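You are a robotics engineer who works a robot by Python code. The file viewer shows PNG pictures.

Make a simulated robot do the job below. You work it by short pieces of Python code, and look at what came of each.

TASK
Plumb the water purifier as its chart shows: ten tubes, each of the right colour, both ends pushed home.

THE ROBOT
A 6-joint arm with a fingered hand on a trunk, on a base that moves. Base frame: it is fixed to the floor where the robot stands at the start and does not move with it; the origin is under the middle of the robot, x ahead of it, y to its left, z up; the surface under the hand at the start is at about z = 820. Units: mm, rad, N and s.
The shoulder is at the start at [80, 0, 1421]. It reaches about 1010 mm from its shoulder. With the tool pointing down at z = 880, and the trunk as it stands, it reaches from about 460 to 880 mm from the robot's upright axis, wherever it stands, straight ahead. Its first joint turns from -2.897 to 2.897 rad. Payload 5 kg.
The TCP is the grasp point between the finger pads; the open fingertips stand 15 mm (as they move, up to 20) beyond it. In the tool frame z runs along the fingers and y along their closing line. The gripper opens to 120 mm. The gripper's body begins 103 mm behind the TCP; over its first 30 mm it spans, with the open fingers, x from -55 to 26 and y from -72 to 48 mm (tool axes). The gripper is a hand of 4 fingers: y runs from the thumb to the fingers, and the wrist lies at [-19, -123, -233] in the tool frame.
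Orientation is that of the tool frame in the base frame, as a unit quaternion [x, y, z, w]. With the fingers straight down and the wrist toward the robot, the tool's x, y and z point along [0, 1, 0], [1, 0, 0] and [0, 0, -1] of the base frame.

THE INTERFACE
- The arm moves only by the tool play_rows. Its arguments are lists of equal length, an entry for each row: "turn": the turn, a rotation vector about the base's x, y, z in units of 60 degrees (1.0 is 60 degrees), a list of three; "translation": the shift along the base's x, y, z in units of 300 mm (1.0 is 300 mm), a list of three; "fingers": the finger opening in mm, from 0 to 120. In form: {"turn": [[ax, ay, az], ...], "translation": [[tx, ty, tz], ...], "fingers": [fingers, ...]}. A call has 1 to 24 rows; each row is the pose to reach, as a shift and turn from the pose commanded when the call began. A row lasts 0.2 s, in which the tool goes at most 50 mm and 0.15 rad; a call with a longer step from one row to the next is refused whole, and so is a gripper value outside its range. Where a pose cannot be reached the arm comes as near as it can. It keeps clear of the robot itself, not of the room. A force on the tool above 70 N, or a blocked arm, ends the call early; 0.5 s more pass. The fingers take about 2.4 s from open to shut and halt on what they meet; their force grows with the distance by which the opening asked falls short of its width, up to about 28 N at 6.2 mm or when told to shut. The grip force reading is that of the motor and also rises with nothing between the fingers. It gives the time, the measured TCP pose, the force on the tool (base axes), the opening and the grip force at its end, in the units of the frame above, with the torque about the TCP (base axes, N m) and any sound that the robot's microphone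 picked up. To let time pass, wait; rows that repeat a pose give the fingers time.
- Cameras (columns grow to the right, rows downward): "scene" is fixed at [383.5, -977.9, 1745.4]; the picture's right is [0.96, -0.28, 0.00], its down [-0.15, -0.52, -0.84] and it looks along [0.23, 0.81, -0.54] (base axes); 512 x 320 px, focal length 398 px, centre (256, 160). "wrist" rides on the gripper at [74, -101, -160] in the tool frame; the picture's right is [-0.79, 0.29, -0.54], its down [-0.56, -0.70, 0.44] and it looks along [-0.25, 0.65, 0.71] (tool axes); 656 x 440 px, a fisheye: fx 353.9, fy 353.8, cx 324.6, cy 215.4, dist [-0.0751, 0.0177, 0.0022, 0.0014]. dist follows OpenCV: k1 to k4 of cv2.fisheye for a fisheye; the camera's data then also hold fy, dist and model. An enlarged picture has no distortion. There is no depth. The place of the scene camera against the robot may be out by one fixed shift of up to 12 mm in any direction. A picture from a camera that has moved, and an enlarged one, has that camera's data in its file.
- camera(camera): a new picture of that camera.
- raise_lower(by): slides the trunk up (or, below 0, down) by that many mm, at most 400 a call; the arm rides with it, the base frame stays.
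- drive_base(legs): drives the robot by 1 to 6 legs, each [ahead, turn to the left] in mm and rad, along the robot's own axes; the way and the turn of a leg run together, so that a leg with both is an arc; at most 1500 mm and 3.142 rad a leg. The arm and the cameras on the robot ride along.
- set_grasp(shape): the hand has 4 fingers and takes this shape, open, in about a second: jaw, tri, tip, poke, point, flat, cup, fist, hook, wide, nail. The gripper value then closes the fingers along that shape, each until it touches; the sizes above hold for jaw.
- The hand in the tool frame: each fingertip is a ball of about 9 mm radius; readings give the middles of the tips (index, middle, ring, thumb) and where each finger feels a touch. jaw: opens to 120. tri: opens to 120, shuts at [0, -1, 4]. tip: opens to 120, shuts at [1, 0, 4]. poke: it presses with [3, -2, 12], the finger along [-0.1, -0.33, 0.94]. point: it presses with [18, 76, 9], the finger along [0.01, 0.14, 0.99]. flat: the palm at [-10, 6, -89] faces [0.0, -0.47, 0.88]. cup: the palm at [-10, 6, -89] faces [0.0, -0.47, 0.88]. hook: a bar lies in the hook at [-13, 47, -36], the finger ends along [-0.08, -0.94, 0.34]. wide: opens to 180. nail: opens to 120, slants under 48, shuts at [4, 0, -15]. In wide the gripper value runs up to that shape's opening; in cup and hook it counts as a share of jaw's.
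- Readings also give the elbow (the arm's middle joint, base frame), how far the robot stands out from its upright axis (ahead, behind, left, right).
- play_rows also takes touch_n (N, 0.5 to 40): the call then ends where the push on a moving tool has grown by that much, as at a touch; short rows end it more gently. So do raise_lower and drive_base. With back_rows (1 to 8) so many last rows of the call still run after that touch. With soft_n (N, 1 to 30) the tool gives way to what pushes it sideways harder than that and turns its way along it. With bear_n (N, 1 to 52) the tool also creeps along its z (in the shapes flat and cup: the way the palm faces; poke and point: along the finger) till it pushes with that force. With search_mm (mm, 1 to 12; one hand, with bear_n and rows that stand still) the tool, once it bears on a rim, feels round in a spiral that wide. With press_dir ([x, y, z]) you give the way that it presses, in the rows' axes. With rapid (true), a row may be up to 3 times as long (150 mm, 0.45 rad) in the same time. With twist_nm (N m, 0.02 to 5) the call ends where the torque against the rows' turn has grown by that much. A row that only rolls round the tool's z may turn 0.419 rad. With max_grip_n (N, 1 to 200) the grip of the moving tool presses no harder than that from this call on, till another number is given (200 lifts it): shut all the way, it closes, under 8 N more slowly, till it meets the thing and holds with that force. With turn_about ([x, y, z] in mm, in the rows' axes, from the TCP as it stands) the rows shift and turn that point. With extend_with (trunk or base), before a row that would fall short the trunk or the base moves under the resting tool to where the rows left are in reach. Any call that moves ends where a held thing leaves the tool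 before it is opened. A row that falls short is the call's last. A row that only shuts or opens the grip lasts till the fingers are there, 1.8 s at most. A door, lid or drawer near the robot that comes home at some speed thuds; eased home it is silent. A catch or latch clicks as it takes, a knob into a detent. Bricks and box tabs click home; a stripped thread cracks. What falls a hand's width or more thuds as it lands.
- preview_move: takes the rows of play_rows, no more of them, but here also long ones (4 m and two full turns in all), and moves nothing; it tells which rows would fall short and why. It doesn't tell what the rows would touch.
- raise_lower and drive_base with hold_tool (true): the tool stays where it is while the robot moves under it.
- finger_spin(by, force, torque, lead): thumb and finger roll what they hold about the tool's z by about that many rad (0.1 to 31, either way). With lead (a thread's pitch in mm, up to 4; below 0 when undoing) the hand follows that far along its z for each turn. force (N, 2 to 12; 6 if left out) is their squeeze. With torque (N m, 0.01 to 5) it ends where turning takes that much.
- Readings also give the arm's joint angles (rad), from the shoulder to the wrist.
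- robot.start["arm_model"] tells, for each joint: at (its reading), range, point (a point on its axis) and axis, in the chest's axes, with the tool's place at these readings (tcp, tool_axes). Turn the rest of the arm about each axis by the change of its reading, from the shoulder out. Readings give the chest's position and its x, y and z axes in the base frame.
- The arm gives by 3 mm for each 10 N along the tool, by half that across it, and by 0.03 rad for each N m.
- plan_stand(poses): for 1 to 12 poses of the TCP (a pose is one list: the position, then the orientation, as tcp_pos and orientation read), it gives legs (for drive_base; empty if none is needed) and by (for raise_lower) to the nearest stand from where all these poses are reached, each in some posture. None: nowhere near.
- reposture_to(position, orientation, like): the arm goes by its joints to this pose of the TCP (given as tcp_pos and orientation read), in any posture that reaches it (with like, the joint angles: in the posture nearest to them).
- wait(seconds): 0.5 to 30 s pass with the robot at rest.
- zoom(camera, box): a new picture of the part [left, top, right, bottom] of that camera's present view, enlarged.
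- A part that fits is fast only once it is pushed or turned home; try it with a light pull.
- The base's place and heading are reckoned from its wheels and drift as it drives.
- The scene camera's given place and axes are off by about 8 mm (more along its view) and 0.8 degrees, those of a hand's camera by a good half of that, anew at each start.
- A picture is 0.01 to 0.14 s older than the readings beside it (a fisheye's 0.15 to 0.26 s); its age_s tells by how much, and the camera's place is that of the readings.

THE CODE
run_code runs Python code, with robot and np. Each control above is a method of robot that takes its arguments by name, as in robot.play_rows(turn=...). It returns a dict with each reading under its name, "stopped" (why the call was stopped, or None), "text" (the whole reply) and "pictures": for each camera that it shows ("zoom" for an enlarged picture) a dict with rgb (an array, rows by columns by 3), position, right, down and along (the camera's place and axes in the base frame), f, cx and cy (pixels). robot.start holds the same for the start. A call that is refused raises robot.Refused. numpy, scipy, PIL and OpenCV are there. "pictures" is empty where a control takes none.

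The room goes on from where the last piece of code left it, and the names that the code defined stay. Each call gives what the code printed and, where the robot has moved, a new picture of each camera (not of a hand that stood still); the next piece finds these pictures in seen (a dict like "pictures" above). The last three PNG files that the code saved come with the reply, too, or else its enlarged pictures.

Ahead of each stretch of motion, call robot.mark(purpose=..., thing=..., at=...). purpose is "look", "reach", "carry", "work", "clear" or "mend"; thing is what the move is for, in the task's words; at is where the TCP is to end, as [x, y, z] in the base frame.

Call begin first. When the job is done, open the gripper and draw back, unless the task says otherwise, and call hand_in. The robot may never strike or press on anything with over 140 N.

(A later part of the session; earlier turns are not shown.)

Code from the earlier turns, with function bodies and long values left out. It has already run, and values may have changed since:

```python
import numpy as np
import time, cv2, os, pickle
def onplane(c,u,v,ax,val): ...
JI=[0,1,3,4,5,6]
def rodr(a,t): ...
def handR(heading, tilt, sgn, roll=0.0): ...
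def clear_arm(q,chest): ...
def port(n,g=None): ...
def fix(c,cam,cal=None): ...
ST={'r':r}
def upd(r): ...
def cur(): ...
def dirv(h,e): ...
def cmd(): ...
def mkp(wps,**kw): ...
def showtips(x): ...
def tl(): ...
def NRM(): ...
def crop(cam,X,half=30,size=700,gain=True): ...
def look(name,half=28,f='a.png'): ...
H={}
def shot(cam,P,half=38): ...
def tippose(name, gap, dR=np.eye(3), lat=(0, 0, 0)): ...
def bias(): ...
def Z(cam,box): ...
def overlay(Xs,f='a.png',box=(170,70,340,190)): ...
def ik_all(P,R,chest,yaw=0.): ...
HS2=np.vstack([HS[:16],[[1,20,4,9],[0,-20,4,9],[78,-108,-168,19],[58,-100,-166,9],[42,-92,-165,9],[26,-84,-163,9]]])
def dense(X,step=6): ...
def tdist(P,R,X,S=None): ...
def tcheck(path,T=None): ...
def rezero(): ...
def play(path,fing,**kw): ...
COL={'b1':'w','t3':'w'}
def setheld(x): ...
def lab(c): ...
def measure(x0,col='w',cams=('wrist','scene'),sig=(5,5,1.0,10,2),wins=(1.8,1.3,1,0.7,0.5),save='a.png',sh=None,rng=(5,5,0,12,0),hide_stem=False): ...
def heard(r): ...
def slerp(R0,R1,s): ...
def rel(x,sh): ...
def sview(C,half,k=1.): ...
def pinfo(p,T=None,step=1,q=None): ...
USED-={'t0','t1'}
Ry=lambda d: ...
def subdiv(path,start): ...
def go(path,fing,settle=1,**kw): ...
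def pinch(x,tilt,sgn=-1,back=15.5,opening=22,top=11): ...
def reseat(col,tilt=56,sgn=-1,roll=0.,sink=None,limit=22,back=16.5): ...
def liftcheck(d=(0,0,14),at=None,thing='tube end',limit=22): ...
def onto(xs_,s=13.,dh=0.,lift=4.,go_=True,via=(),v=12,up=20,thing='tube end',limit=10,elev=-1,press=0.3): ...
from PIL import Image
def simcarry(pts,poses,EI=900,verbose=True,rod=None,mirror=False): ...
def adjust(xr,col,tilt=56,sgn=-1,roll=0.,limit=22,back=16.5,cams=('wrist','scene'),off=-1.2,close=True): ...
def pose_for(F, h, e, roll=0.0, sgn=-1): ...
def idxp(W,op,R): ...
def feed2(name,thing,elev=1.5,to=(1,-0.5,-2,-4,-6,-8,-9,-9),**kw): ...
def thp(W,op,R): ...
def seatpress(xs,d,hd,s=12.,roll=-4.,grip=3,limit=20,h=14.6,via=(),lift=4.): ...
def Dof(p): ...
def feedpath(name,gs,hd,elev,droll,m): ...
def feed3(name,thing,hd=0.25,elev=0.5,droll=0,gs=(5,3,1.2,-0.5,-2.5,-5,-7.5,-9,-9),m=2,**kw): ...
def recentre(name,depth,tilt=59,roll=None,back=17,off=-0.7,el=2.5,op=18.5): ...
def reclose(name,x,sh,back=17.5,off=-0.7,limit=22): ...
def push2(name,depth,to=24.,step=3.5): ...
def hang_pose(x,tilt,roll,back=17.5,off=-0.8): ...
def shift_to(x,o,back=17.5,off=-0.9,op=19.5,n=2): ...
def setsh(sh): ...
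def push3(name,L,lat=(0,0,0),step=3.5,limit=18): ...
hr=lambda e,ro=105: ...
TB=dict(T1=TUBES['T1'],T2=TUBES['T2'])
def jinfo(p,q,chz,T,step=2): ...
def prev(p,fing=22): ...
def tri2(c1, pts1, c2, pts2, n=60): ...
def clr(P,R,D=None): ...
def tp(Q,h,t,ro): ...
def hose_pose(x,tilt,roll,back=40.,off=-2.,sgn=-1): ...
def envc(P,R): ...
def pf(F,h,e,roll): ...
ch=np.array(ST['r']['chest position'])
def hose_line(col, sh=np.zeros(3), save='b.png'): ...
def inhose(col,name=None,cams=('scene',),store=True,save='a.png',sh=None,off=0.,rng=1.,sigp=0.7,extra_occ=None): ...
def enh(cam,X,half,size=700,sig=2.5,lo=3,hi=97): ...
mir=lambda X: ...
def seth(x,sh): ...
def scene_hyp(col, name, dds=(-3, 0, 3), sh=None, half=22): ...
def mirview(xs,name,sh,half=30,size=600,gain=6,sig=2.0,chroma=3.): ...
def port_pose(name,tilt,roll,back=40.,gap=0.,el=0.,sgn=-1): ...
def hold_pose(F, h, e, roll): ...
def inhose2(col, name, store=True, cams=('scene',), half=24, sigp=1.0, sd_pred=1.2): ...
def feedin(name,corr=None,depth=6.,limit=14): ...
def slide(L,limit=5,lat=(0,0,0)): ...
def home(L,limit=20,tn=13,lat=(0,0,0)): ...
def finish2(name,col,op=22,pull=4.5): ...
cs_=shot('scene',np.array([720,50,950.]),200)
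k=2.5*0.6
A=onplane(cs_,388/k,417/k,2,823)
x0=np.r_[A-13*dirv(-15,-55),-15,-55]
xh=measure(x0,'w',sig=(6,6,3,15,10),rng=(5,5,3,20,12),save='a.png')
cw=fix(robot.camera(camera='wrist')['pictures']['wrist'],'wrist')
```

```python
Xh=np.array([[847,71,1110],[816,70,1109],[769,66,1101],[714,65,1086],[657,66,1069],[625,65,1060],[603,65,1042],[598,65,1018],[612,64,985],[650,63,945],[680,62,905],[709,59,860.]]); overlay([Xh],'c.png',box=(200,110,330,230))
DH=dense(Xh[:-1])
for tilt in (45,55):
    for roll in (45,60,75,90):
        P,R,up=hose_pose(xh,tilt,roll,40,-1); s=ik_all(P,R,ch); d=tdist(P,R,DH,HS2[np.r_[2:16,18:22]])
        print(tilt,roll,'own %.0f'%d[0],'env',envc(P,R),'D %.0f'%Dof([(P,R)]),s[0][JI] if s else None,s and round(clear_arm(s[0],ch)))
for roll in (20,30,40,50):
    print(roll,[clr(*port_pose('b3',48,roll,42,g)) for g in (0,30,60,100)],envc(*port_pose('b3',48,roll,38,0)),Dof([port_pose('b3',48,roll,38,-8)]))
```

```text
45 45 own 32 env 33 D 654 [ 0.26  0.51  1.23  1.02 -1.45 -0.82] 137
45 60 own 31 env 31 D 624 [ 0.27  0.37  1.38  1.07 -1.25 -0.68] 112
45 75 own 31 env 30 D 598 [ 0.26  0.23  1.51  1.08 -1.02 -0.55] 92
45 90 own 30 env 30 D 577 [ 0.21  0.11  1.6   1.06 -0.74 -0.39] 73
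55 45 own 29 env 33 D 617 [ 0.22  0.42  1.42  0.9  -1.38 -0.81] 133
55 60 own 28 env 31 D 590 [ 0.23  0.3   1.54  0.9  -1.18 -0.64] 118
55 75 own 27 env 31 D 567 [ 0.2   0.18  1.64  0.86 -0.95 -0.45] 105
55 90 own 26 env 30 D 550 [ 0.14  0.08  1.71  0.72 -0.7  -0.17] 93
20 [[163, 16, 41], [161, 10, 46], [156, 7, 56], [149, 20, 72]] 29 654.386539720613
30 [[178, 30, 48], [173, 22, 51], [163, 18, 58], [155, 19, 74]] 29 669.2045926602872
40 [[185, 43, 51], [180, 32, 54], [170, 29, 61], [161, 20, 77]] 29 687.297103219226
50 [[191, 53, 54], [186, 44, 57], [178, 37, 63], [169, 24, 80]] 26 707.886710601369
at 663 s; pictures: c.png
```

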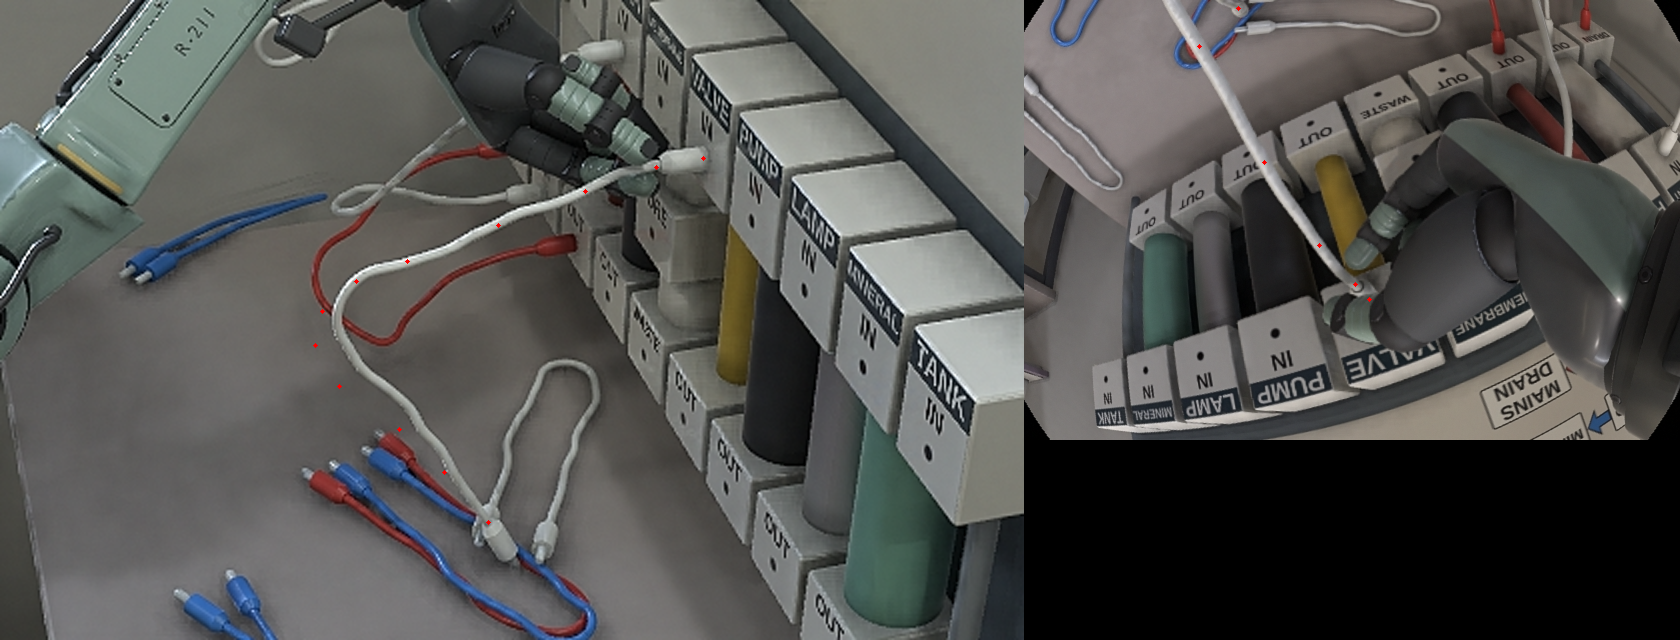

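```python
c_=fix(Z('scene',(200,110,330,230)),'scene')
Xh=np.array([[847,71,1110],[816,70,1109]]+[onplane(c_,u/2,v/2,1,y_) for (u,v),y_ in zip([(585,185),(500,218),(420,255),(365,275),(342,305),(345,345),(375,380),(412,410),(445,460),(488,522)],[66,65,65,65,65,64,63,62,61,59])]); print(Xh.round())
TH=dict(TB); TH['own']=Xh
P,R,up=hose_pose(xh,55,65,40,-1); Pc,Rc=cmd()
W=[(Pc-Rc[:,2]*20+Rc[:,0]*-12,Rc,0.5),(np.array([765,70,1165.]),slerp(Rc,R,0.1)),(np.array([745,-25,1120.]),slerp(Rc,R,0.42)),(np.array([715,-15,960.]),slerp(Rc,R,0.85)),(P+up*30-dirv(xh[3],xh[4])*5,R,0.8)]
pm=mkp(W,v=42,w=0.143); pinfo(pm,TH,1); print(Dof(pm))
```

```text
[[ 847.   71. 1110.]
 [ 816.   70. 1109.]
 [ 769.   66. 1106.]
 [ 715.   65. 1091.]
 [ 664.   65. 1073.]
 [ 630.   65. 1064.]
 [ 615.   65. 1045.]
 [ 616.   64. 1016.]
 [ 635.   63.  987.]
 [ 658.   62.  960.]
 [ 680.   61.  916.]
 [ 709.   59.  860.]]
0  [ 800.   78. 1115.] [-0.35  0.77  1.55 -0.55 -1.64 -1.85] arm 187 env 19 own 6
1  [ 794.   85. 1126.] [-0.36  0.78  1.57 -0.54 -1.68 -1.83] arm 197 env 25 own 10
2  [ 780.   80. 1146.] [-0.34  0.81  1.63 -0.5  -1.77 -1.8 ] arm 216 env 37 own 17
3  [ 766.   64. 1158.] [-0.3   0.83  1.69 -0.41 -1.86 -1.72] arm 222 env 47 own 24
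4  [ 760.   47. 1154.] [-0.24  0.84  1.72 -0.31 -1.91 -1.63] arm 223 env 50 own 22
5  [ 756.   29. 1145.] [-0.17  0.83  1.73 -0.2  -1.93 -1.53] arm 222 env 51 own 15
6  [ 752.   11. 1137.] [-0.1   0.83  1.75 -0.09 -1.95 -1.42] arm 220 env 51 own 17
7  [ 749.   -8. 1128.] [-0.03  0.82  1.76  0.03 -1.95 -1.32] arm 217 env 52 own 27
8  [ 745.  -20. 1116.] [ 0.03  0.8   1.76  0.14 -1.94 -1.21] arm 211 env 54 own 29
9  [ 741.  -24. 1096.] [ 0.08  0.76  1.76  0.24 -1.9  -1.1 ] arm 201 env 56 own 26
10  [ 736.  -22. 1074.] [ 0.12  0.72  1.76  0.33 -1.85 -0.99] arm 189 env 59 own 22
11  [ 732.  -21. 1051.] [ 0.16  0.67  1.76  0.42 -1.79 -0.9 ] arm 178 env 62 own 25
12  [ 728.  -19. 1028.] [ 0.19  0.61  1.75  0.5  -1.71 -0.82] arm 169 env 68 
13  [ 724.  -18. 1005.] [ 0.23  0.56  1.74  0.58 -1.64 -0.75] arm 164 env 78 
14  [719. -16. 983.] [ 0.26  0.5   1.72  0.66 -1.55 -0.7 ] arm 162 env 83 
15  [715. -12. 959.] [ 0.28  0.45  1.69  0.73 -1.46 -0.65] arm 159 env 88 
16  [713.  -0. 934.] [ 0.29  0.39  1.66  0.79 -1.37 -0.62] arm 151 env 87 
17  [710.  14. 909.] [ 0.28  0.34  1.62  0.84 -1.27 -0.6 ] arm 139 env 69 
18  [708.  26. 889.] [ 0.28  0.3   1.58  0.89 -1.19 -0.6 ] arm 125 env 49 own 27
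19  [707.  30. 882.] [ 0.27  0.29  1.57  0.92 -1.16 -0.6 ] arm 120 env 41 own 22
589.4165983499479
at 663 s; pictures: 1750_zoom.png
```

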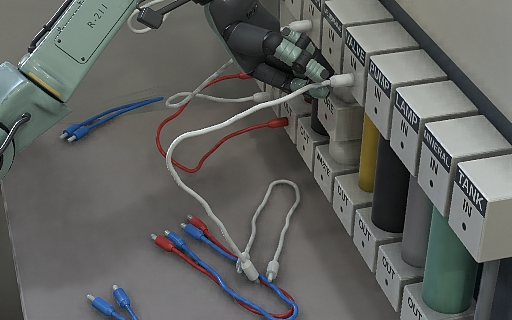

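```python
r=play(pm[:3],22); print(r['stopped'],r['wrist_force'])
robot.mark(purpose='reach',thing='second white tube end (to CARBON OUT)',at=P.round().tolist())
r=go(pm[3:],18); tl(); print(r['stopped'],r['wrist_force'],bias())
xw=measure(xh,'w',sig=(4,4,2,10,6),rng=(4,4,3,6,6),save='b.png'); o=rel(xw,H['sh'])
```

```text
None [-0.3, 0.1, 0.4]
   idx [1.1, 17.0, 4.7] thb [0.5, -19.6, 4.9] touch None None gap 17.8 grip 0.0
None [0.4, -0.3, 0.4] [-0.74 -0.3  -0.6 ]
plug [721.33  56.73 831.02  -9.89 -62.74] [(0.85, 79), (0.14, 14)] sd [0.31 0.16 0.29 0.5  0.24]
  tips: 46.4 behind, 0.7 to +y, 29.3 above; tilt 55 yaw 0
at 668 s; pictures: scene, wrist, b.png
```

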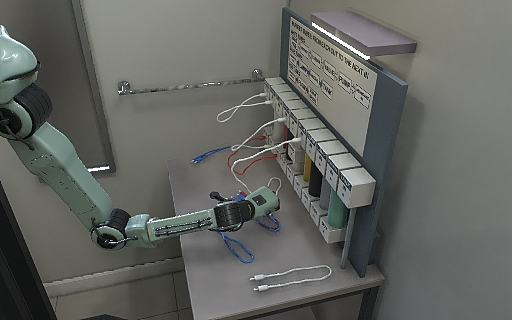

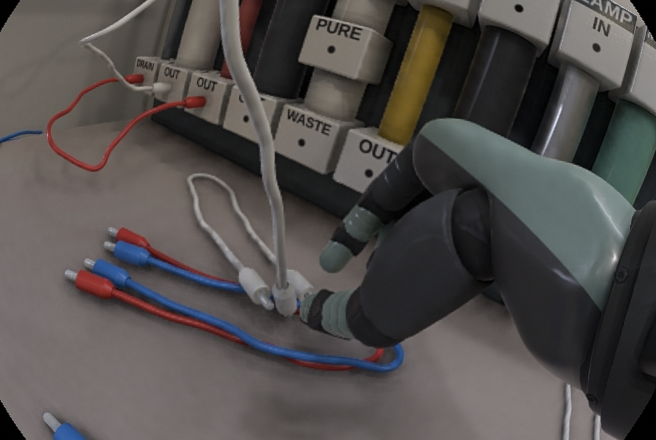

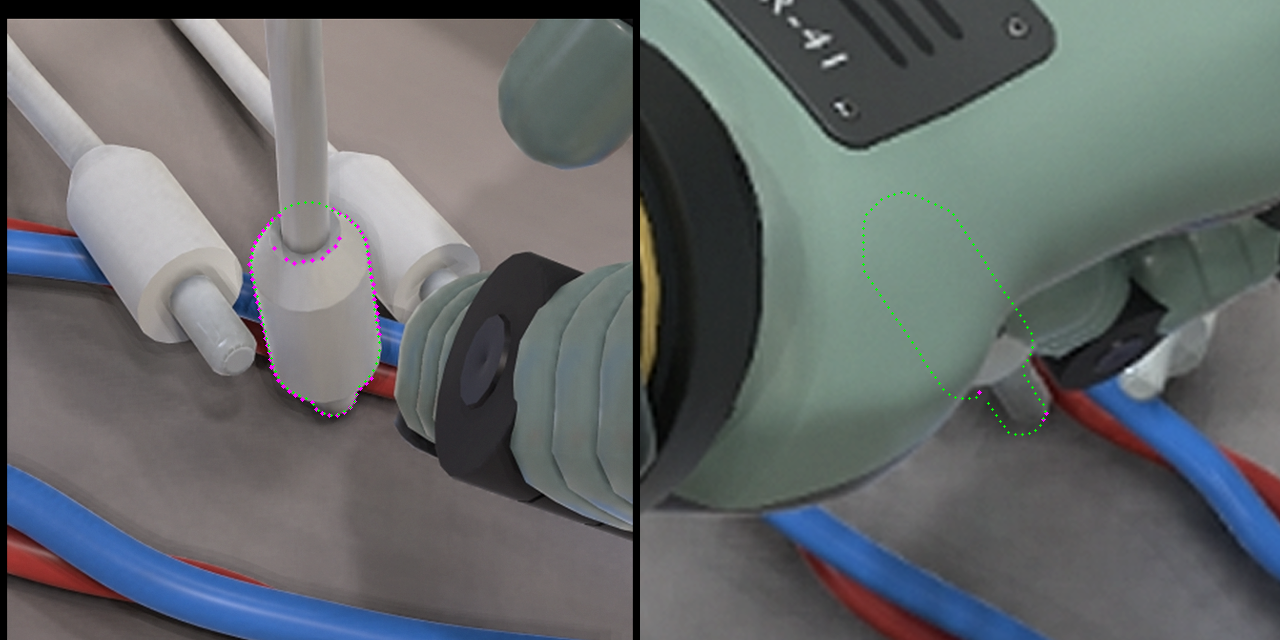

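```python
def hgrab(x,tilt,roll,back=39.5,off=-1.,sgn=-1,hs=(20,12,6,2,0,0),op=(17,16,15,14,13,13),limit=12,touch=2.5):
    P,R,up=hose_pose(x,tilt,roll,back,off,sgn); P=P-bias()
    r=play([(P+up*h,R) for h in hs],list(op[-len(hs):]),**({'touch_n':touch} if touch else {})); print(' in',r['stopped'] and r['stopped'][:17],r['wrist_force']); showtips(x)
    r=play([cmd()]*1,0,max_grip_n=limit); tl(); showtips(x); setheld(x); return r
xh=np.array([721.6,56.8,832,-10,-62.8])
r=hgrab(xh,56,65,touch=None)
F0=xh[:3]; a0=dirv(xh[3],xh[4])
W=[hold_pose(F0-a0*18+[0,0,4],-10,-58,65)+(0.7,),hold_pose([755,110,880],0,-28,55),hold_pose([795,190,902],-4,-6,44),hold_pose(port('b3')-[29,0,0],-7,-5,40)+(0.7,)]
p=mkp(W,v=36,w=0.14); pinfo(p,TB,1); print(Dof(p))
```

```text
in None [0.6, -0.6, -0.1]
  tips (fwd,left,up) [-41.97   7.8   11.25 -41.47  -7.07 -16.13] touch [None, None]
   idx [2.3, 10.0, 6.4] thb [0.2, -11.1, 4.7] touch None None gap 0.2 grip 11.9
  tips (fwd,left,up) [-41.13   6.8    7.47 -41.41  -4.56 -10.52] touch [None, None]
0  [700.  59. 877.] [ 0.21  0.24  1.62  0.88 -1.09 -0.59] arm 114 env 36 
1  [696.  64. 887.] [ 0.21  0.21  1.65  0.93 -1.06 -0.67] arm 115 env 45 
2  [699.  73. 893.] [ 0.2   0.2   1.64  1.01 -1.02 -0.83] arm 110 env 49 
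3  [705.  84. 895.] [ 0.19  0.21  1.61  1.11 -1.   -1.02] arm 104 env 50 
4  [711.  95. 898.] [ 0.19  0.22  1.56  1.22 -0.99 -1.22] arm 98 env 52 
5  [717. 108. 900.] [ 0.17  0.23  1.51  1.31 -0.98 -1.41] arm 92 env 54 
6  [727. 129. 902.] [ 0.12  0.24  1.48  1.37 -0.93 -1.59] arm 87 env 56 
7  [738. 156. 904.] [ 0.05  0.24  1.46  1.42 -0.84 -1.77] arm 83 env 56 
8  [749. 182. 907.] [-0.01  0.25  1.42  1.47 -0.76 -1.94] arm 77 env 42 
9  [761. 206. 910.] [-0.07  0.27  1.4   1.46 -0.69 -2.01] arm 79 env 39 
10  [771. 223. 913.] [-0.11  0.29  1.39  1.4  -0.63 -1.98] arm 86 env 44 T2 20
11  [775. 229. 914.] [-0.13  0.3   1.38  1.38 -0.61 -1.97] arm 89 env 45 T2 16
625.7602795702733
at 671 s; pictures: scene, wrist
```

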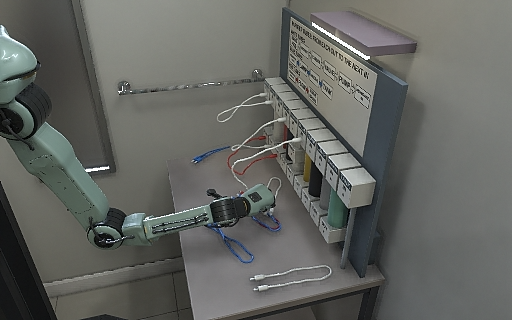

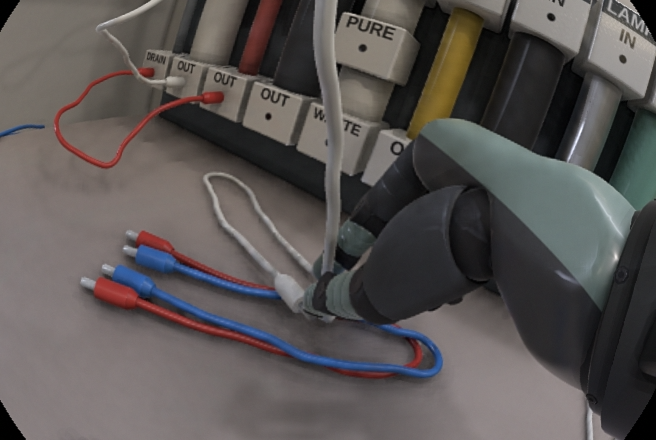

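```python
robot.mark(purpose='carry',thing='second white tube end to CARBON OUT',at=p[-1][0].round().tolist())
r=go(p,0,max_grip_n=12); tl(); print(r['stopped'],r['wrist_force'],heard(r))
x,q=inhose('w','b3',store=False,rng=1.3,cams=('wrist','scene'))
```

```text
idx [1.9, 8.5, 5.9] thb [0.8, -10.7, 4.3] touch None None gap 0.2 grip 12.1
None [0.3, -0.1, -0.1] []
held [820.6  225.88 906.22  -5.75  -9.94] [(0.14, 14), (0.89, 104)] sd [0.12 0.21 0.16 0.55 0.37] sh [ 0.   -1.13 -1.59] back 43.9 res [ 0.7 -4.7  0.2] tilt 60 yaw -1.9 ('tip-port', array([-12.65,  -0.71,  -6.3 ]))
at 673 s; pictures: scene, wrist, a.png
```

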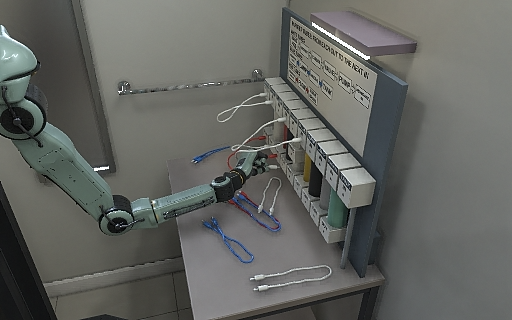

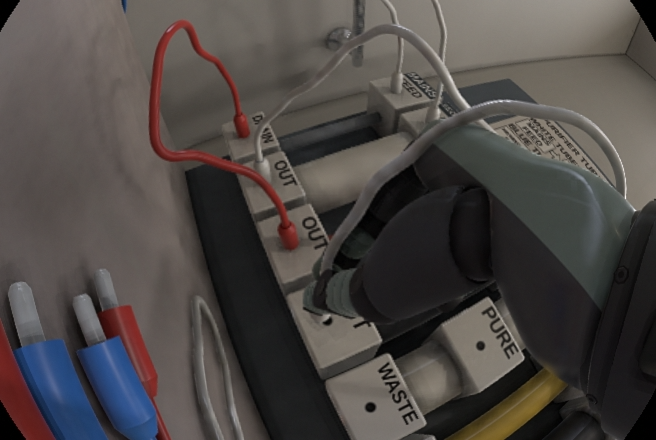

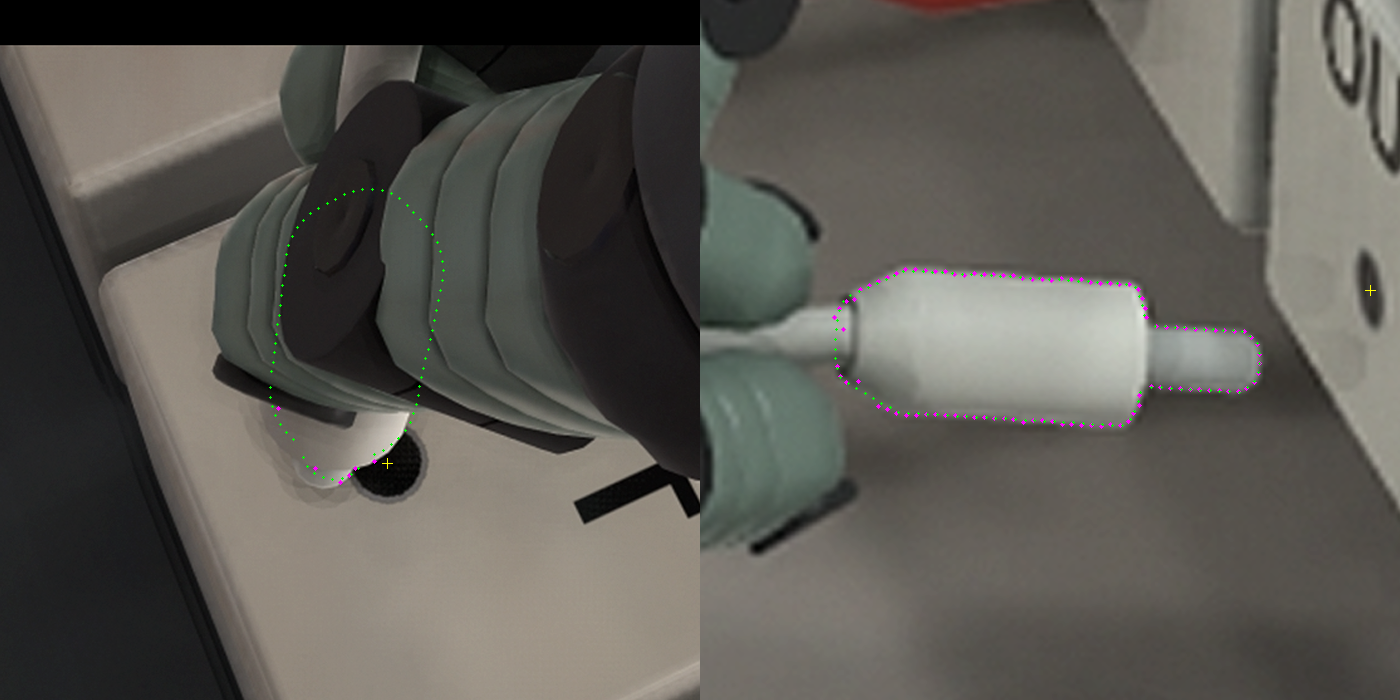

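```python
x=x+np.array([0.3,0.9,-0.6,0.8,-0.5]); seth(x,np.array([0,-1.13,-1.59]))
p=feedpath('b3',(10,7,4,3.,3.),0.25,0.5,0,3); tcheck(p,TB)
robot.mark(purpose='work',thing='second white tube end into CARBON OUT',at=(p[-1][0]+[17,0,0]).round().tolist())
r=play(p,0,max_grip_n=12); tl(); print(r['wrist_force'])
x,sh=inhose2('w','b3',cams=('wrist','scene'))
```

```text
tubes: ['T2 19 (row 0, ball 2, [ 679.  255. 1002.])']
   idx [1.9, 8.5, 5.9] thb [0.8, -10.7, 4.3] touch None None gap 0.2 grip 12.5
[0.9, -0.3, 1.0]
pred [830.6  227.84 910.55   0.45   0.34] 
fit  [830.25 226.38 909.89   0.04   0.69] [(0.76, 17), (0.77, 104)] sd [0.14 0.15 0.1  0.72 0.55] sh [ 0.   -0.34  0.94] tip-port [-2.72  1.16 -0.07]
at 675 s; pictures: scene, wrist, a.png
```

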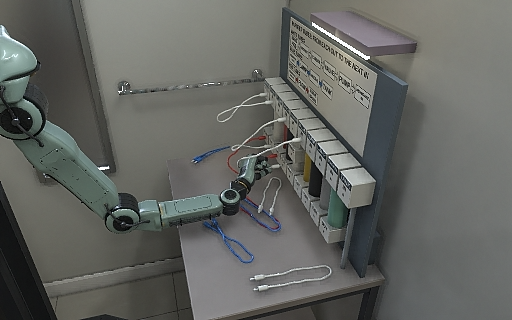

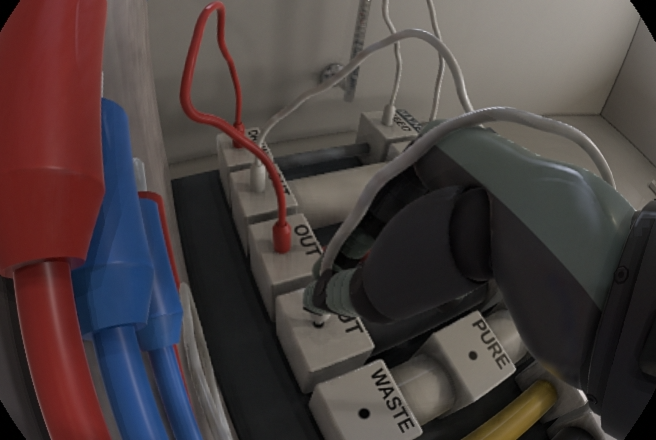

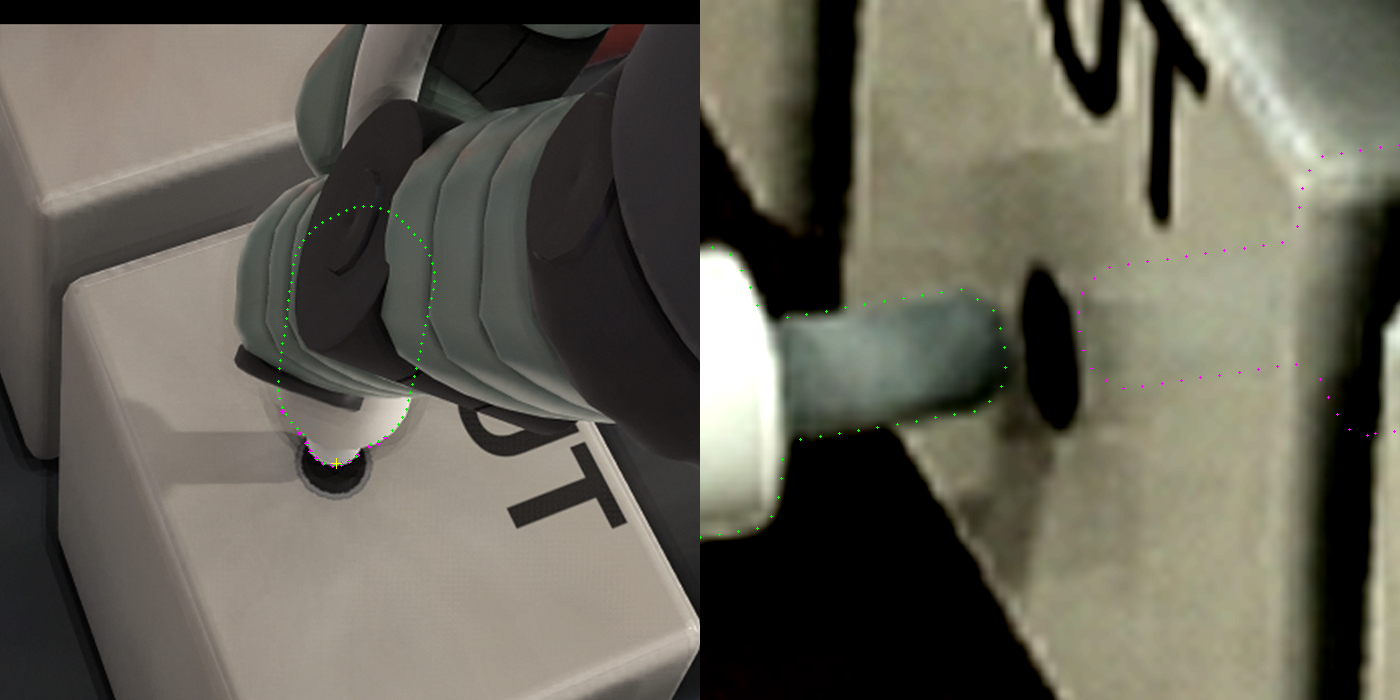

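```python
P,R=cur(); print('camera ball',(P+R@HS2[18,:3]).round(), envc(P,R))
Pc,Rc=cmd(); p=[]
for g,dr in zip((2.5,1.5,0.3,-1.5,-3.5,-6,-6),(-3,-6,-7,-7,-7,-7,-7)): p.append(tippose('b3',g,rodr(NRM(),np.radians(dr))))
r=play(p,0,max_grip_n=12); tl(); print(r['wrist_force'],heard(r)); P,R=cur(); print('camera ball',(P+R@HS2[18,:3]).round())
look('b3',half=30)
```

```text
camera ball [602. 127. 845.] 6
   idx [1.9, 8.5, 5.9] thb [0.8, -10.7, 4.3] touch None None gap 0.2 grip 11.6
[-2.8, 0.3, 0.0] []
camera ball [610. 119. 857.]
at 676 s; pictures: scene, wrist, a.png
```

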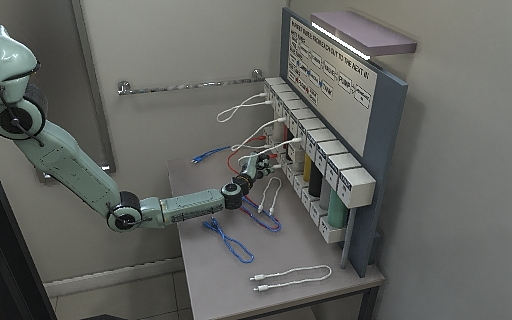

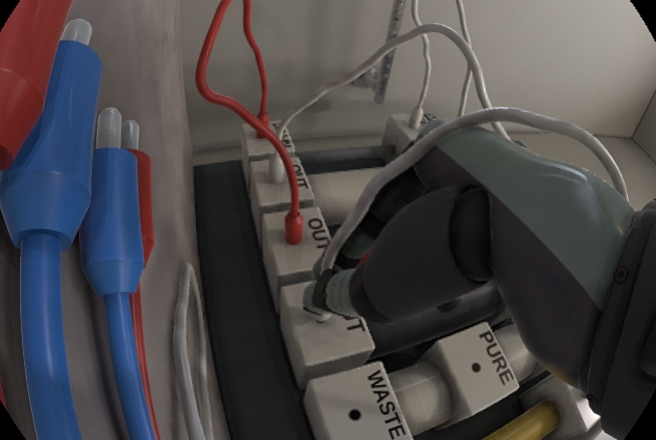

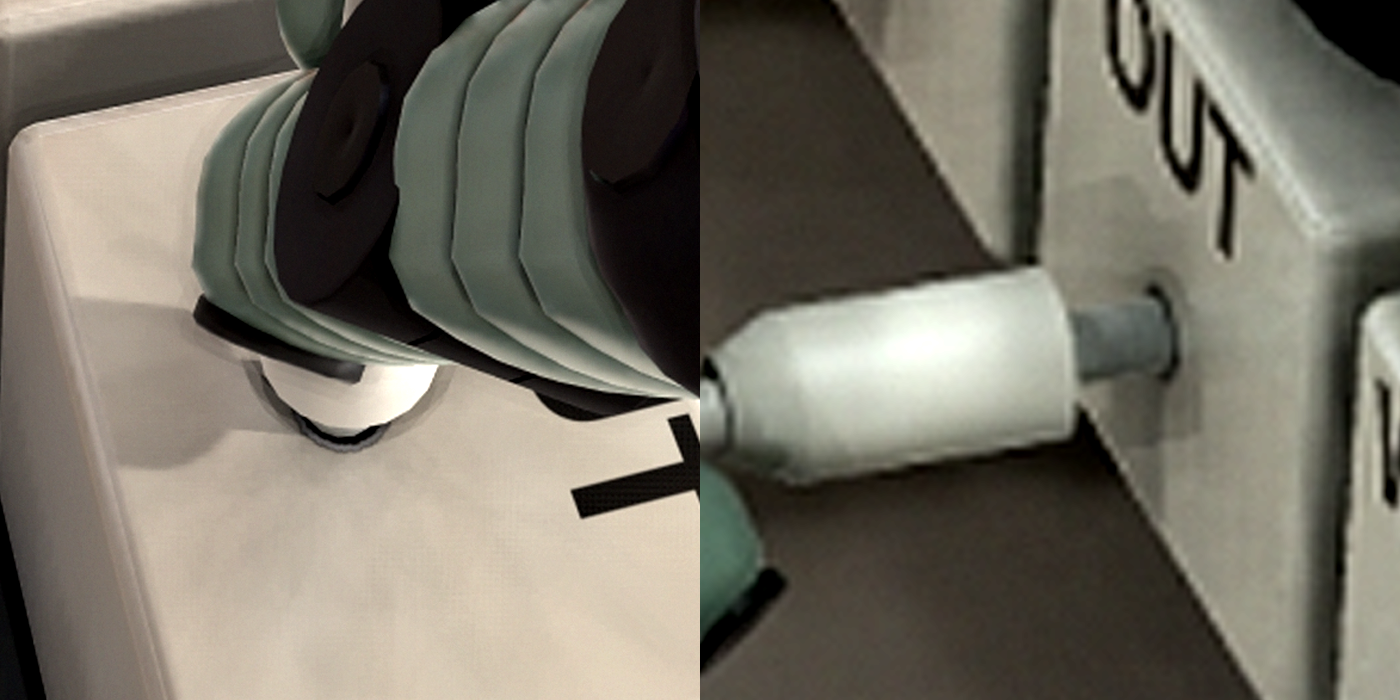

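```python
def home(L,limit=20,tn=20,lat=(0,0,0),step=3.):
    Pc,Rc=cmd(); k=int(np.ceil(L/step)); P0=cur()[0]; lat=np.array(lat,float)
    r=play([(Pc+lat+NRM()*L*(i+1)/k,Rc) for i in range(k)]+[(Pc+lat+NRM()*L,Rc)]*2,0,max_grip_n=limit,touch_n=tn); tl(); print(' pushed',cur()[0]-P0,'F',r['wrist_force'],r['stopped'] and r['stopped'][:17],heard(r))
    return any('snap' in l or 'click' in l for l in heard(r))
ok=home(21,18); look('b3',half=30)
```

```text
idx [3.3, 6.8, 6.1] thb [0.8, -10.2, 5.1] touch [-0.9, 6.4, 12.0] None gap 0.2 grip 18.0
 pushed [12.7  2.8  1.2] F [-16.5, -1.6, 0.3] None ['heard: snap']
at 678 s; pictures: scene, wrist, a.png
```

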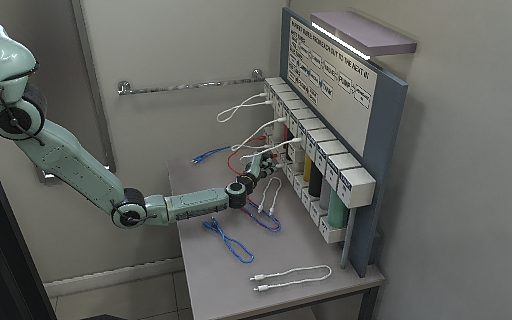

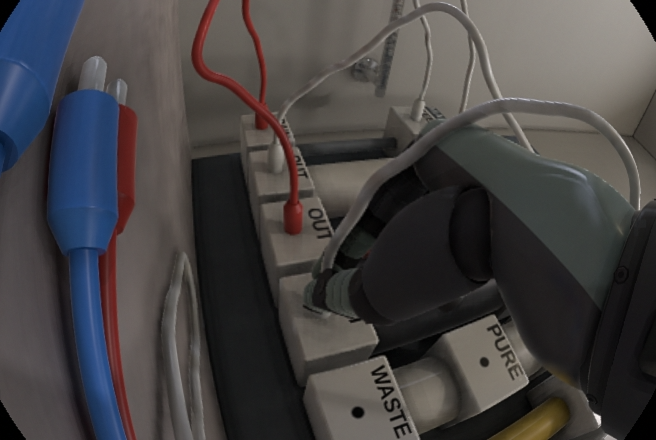

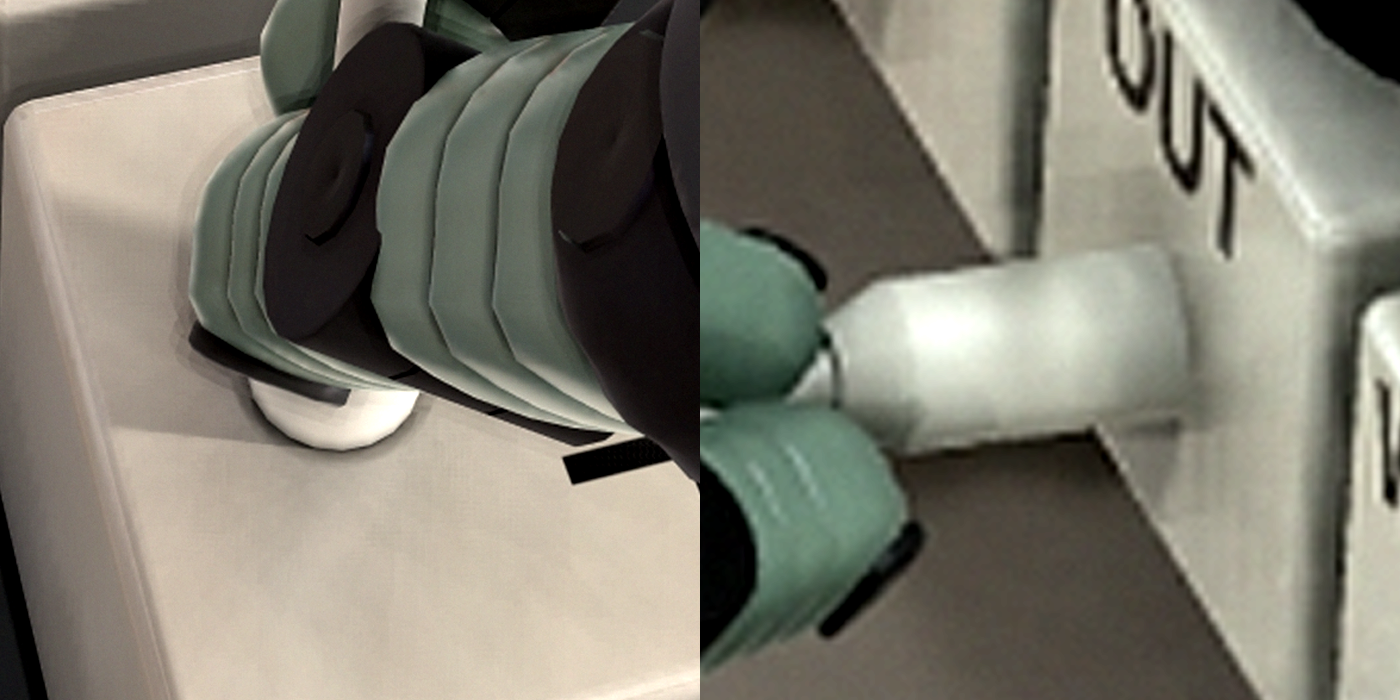

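```python
r=finish2('b3','w',op=30,pull=8.5)
cw=fix(robot.camera(camera='wrist')['pictures']['wrist'],'wrist'); c_=fix(Z('scene',(210,115,320,200)),'scene')
Image.fromarray(np.clip(cw['rgb']*1.4,0,255).astype(np.uint8)).save('b.png'); Image.fromarray(cv2.resize(c_['rgb'],None,fx=2,fy=2,interpolation=cv2.INTER_CUBIC)).save('a.png')
```

```text
pull [2.04, 0.07, -0.26] [-3.9 -2.5 -1.7]
   idx [0.9, 24.1, 5.7] thb [-0.3, -25.0, 2.9] touch None None gap 29.6 grip 0.1
 F [0.5, -2.0, 0.2]
at 681 s; pictures: scene, wrist, b.png, a.png
```

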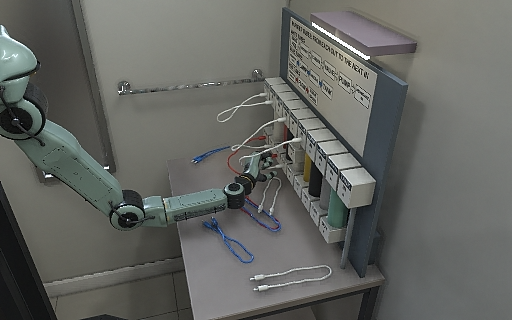

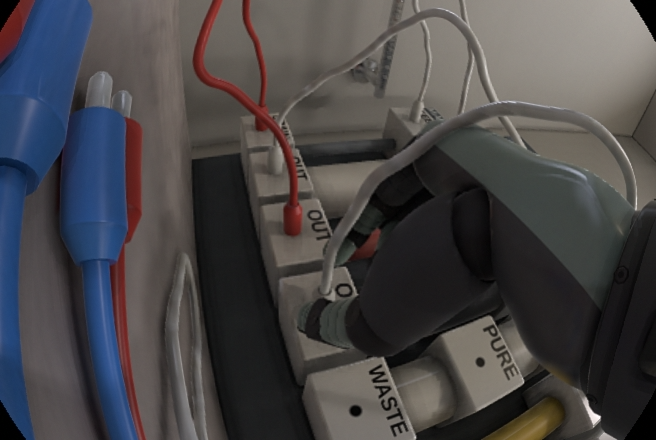

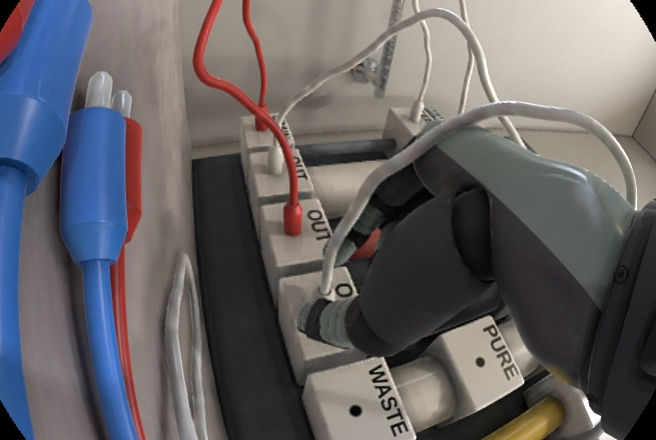

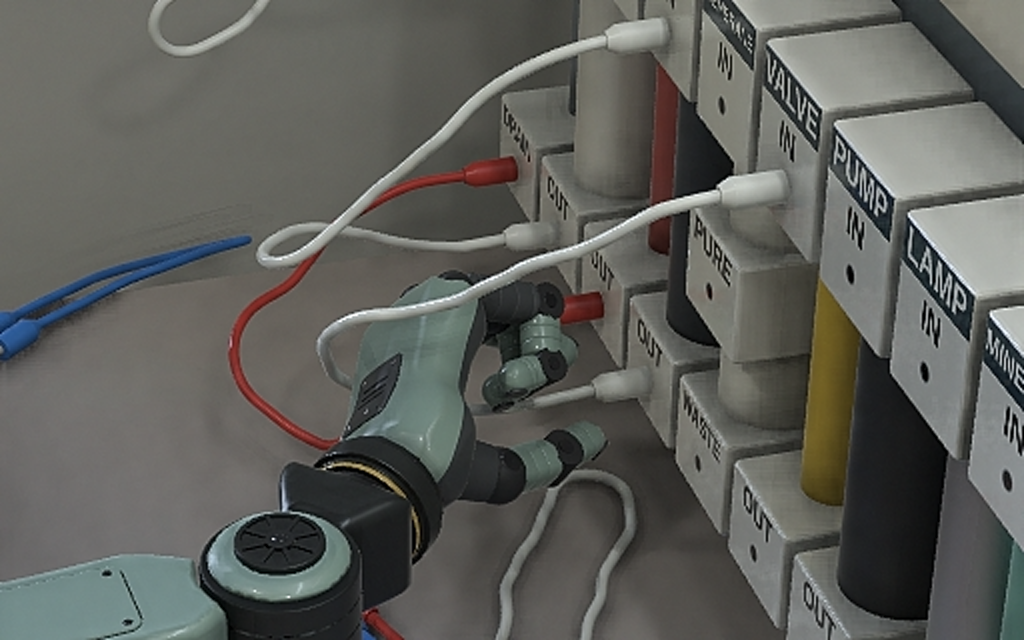

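```python
sp=np.array([(720,197),(660,210),(590,247),(500,283),(440,305),(370,315),(332,330),(322,350),(330,372),(350,385),(400,400),(470,412),(540,402),(595,390)])/2
L=tri2(cw,[(328,265),(340,230),(365,192),(400,163),(440,132),(480,112),(520,107),(560,114),(600,135),(625,170),(632,200)],c_,sp)
```

```text
(328, 265) [786.3 223.4 907.7] 0.2
(340, 230) [858.7 304.6 953.4] 0.1
(365, 192) [731.4 220.9 917.2] 0.1
(400, 163) [744.8 253.8 955.5] 0.2
(440, 132) [713.6 239.8 964. ] 0.2
(480, 112) [680.8 206.5 950.4] 0.0
(520, 107) [672.6 198.6 962.9] 0.1
(560, 114) [668.1 188.5 976.6] 0.0
(600, 135) [665.1 171.4 984. ] 0.1
(625, 170) [668.3 155.1 985.2] 0.0
(632, 200) [674.5 145.9 985.5] 0.0
at 681 s; pictures: none, as the robot has not moved
```

```python
T3=np.array([(846,225,910),(816,225,910),(786,223,908),(731,220,917),(700,213,935),(678,203,955),(666,183,980),(668,155,1000),(690,120,1030),(730,90,1070),(775,75,1100),(816,71,1110),(847,71,1110.)]); TB['T3']=T3; DT={n:dense(X) for n,X in TB.items()}
Pc,Rc=cmd(); r_=ST['r']; HS2[16,:3]=r_['fingertips'][0]; HS2[17,:3]=r_['fingertips'][3]
R1=rodr(NRM(),np.radians(6))@Rc
W=[(Pc+[2,-12,12],Rc,0.4),(Pc+[2,-55,18],R1,0.7),(np.array([770,90,915.]),R1)]
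pm=mkp(W,v=36,w=0.143); pinfo(pm,TB,1)
```

```text
0  [800. 219. 913.] [-0.07  0.39  1.2   1.59 -0.76 -2.4 ] arm 73 env 21 T3 -5
1  [801. 211. 919.] [-0.06  0.39  1.21  1.58 -0.77 -2.38] arm 78 env 26 T3 -0
2  [801. 195. 924.] [-0.02  0.39  1.22  1.61 -0.8  -2.38] arm 78 env 28 T3 3
3  [800. 173. 927.] [ 0.02  0.39  1.2   1.67 -0.85 -2.4 ] arm 72 env 26 T3 2
4  [793. 147. 925.] [ 0.07  0.37  1.21  1.69 -0.9  -2.4 ] arm 67 env 23 T3 7
5  [782. 118. 920.] [ 0.13  0.35  1.23  1.69 -0.95 -2.39] arm 61 env 17 T3 24
6  [773.  98. 916.] [ 0.17  0.34  1.24  1.69 -0.99 -2.39] arm 57 env 14 
7  [770.  90. 915.] [ 0.18  0.33  1.24  1.69 -1.01 -2.39] arm 56 env 12
at 681 s; pictures: none, as the robot has not moved
```

```python
Ry_=lambda d:rodr(np.array([0,1.,0]),np.radians(d))
W=[(Pc+[2,-12,14],Rc,0.4),(Pc+[2,-55,20],Ry_(3)@Rc,0.7),(np.array([770,70,920.]),Ry_(12)@Rc),(np.array([700,20,915.]),handR(-15,22,-1,25))]
pm=mkp(W,v=38,w=0.143); pinfo(pm,TB,1)
robot.mark(purpose='clear',thing='white tube end in CARBON OUT',at=[700,20,915])
r=go(pm,[30]*0 or 30,settle=0); print(r['stopped'],r['wrist_force'],heard(r)); HS2[16,:3]=[1,20,4]; HS2[17,:3]=[0,-20,4]
overlay([T3],'c.png',box=(210,115,320,200))
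Image.fromarray(sview([660,150,830],90,0.7)).save('a.png')
```

```text
0  [800. 219. 914.] [-0.07  0.39  1.2   1.59 -0.76 -2.4 ] arm 74 env 22 T3 -4
1  [801. 210. 921.] [-0.05  0.39  1.23  1.56 -0.77 -2.36] arm 82 env 30 T3 1
2  [801. 191. 927.] [-0.02  0.39  1.26  1.52 -0.81 -2.29] arm 92 env 33 T3 3
3  [798. 164. 929.] [ 0.03  0.39  1.29  1.47 -0.87 -2.21] arm 100 env 35 T3 -3
4  [790. 133. 927.] [ 0.09  0.38  1.32  1.42 -0.93 -2.13] arm 104 env 43 T3 0
5  [779.  99. 923.] [ 0.16  0.37  1.36  1.38 -1.01 -2.05] arm 107 env 54 T3 20
6  [765.  71. 920.] [ 0.21  0.36  1.4   1.31 -1.1  -1.93] arm 112 env 68 
7  [745.  52. 918.] [ 0.25  0.37  1.46  1.22 -1.21 -1.78] arm 122 env 75 
8  [723.  36. 917.] [ 0.28  0.38  1.51  1.13 -1.34 -1.63] arm 132 env 74 
9  [706.  25. 915.] [ 0.3   0.39  1.53  1.08 -1.44 -1.54] arm 139 env 73 
10  [700.  20. 915.] [ 0.31  0.4   1.53  1.07 -1.48 -1.5 ] arm 141 env 73 
None [0.6, -0.1, 0.3] []
at 684 s; pictures: scene, wrist, c.png, a.png
```

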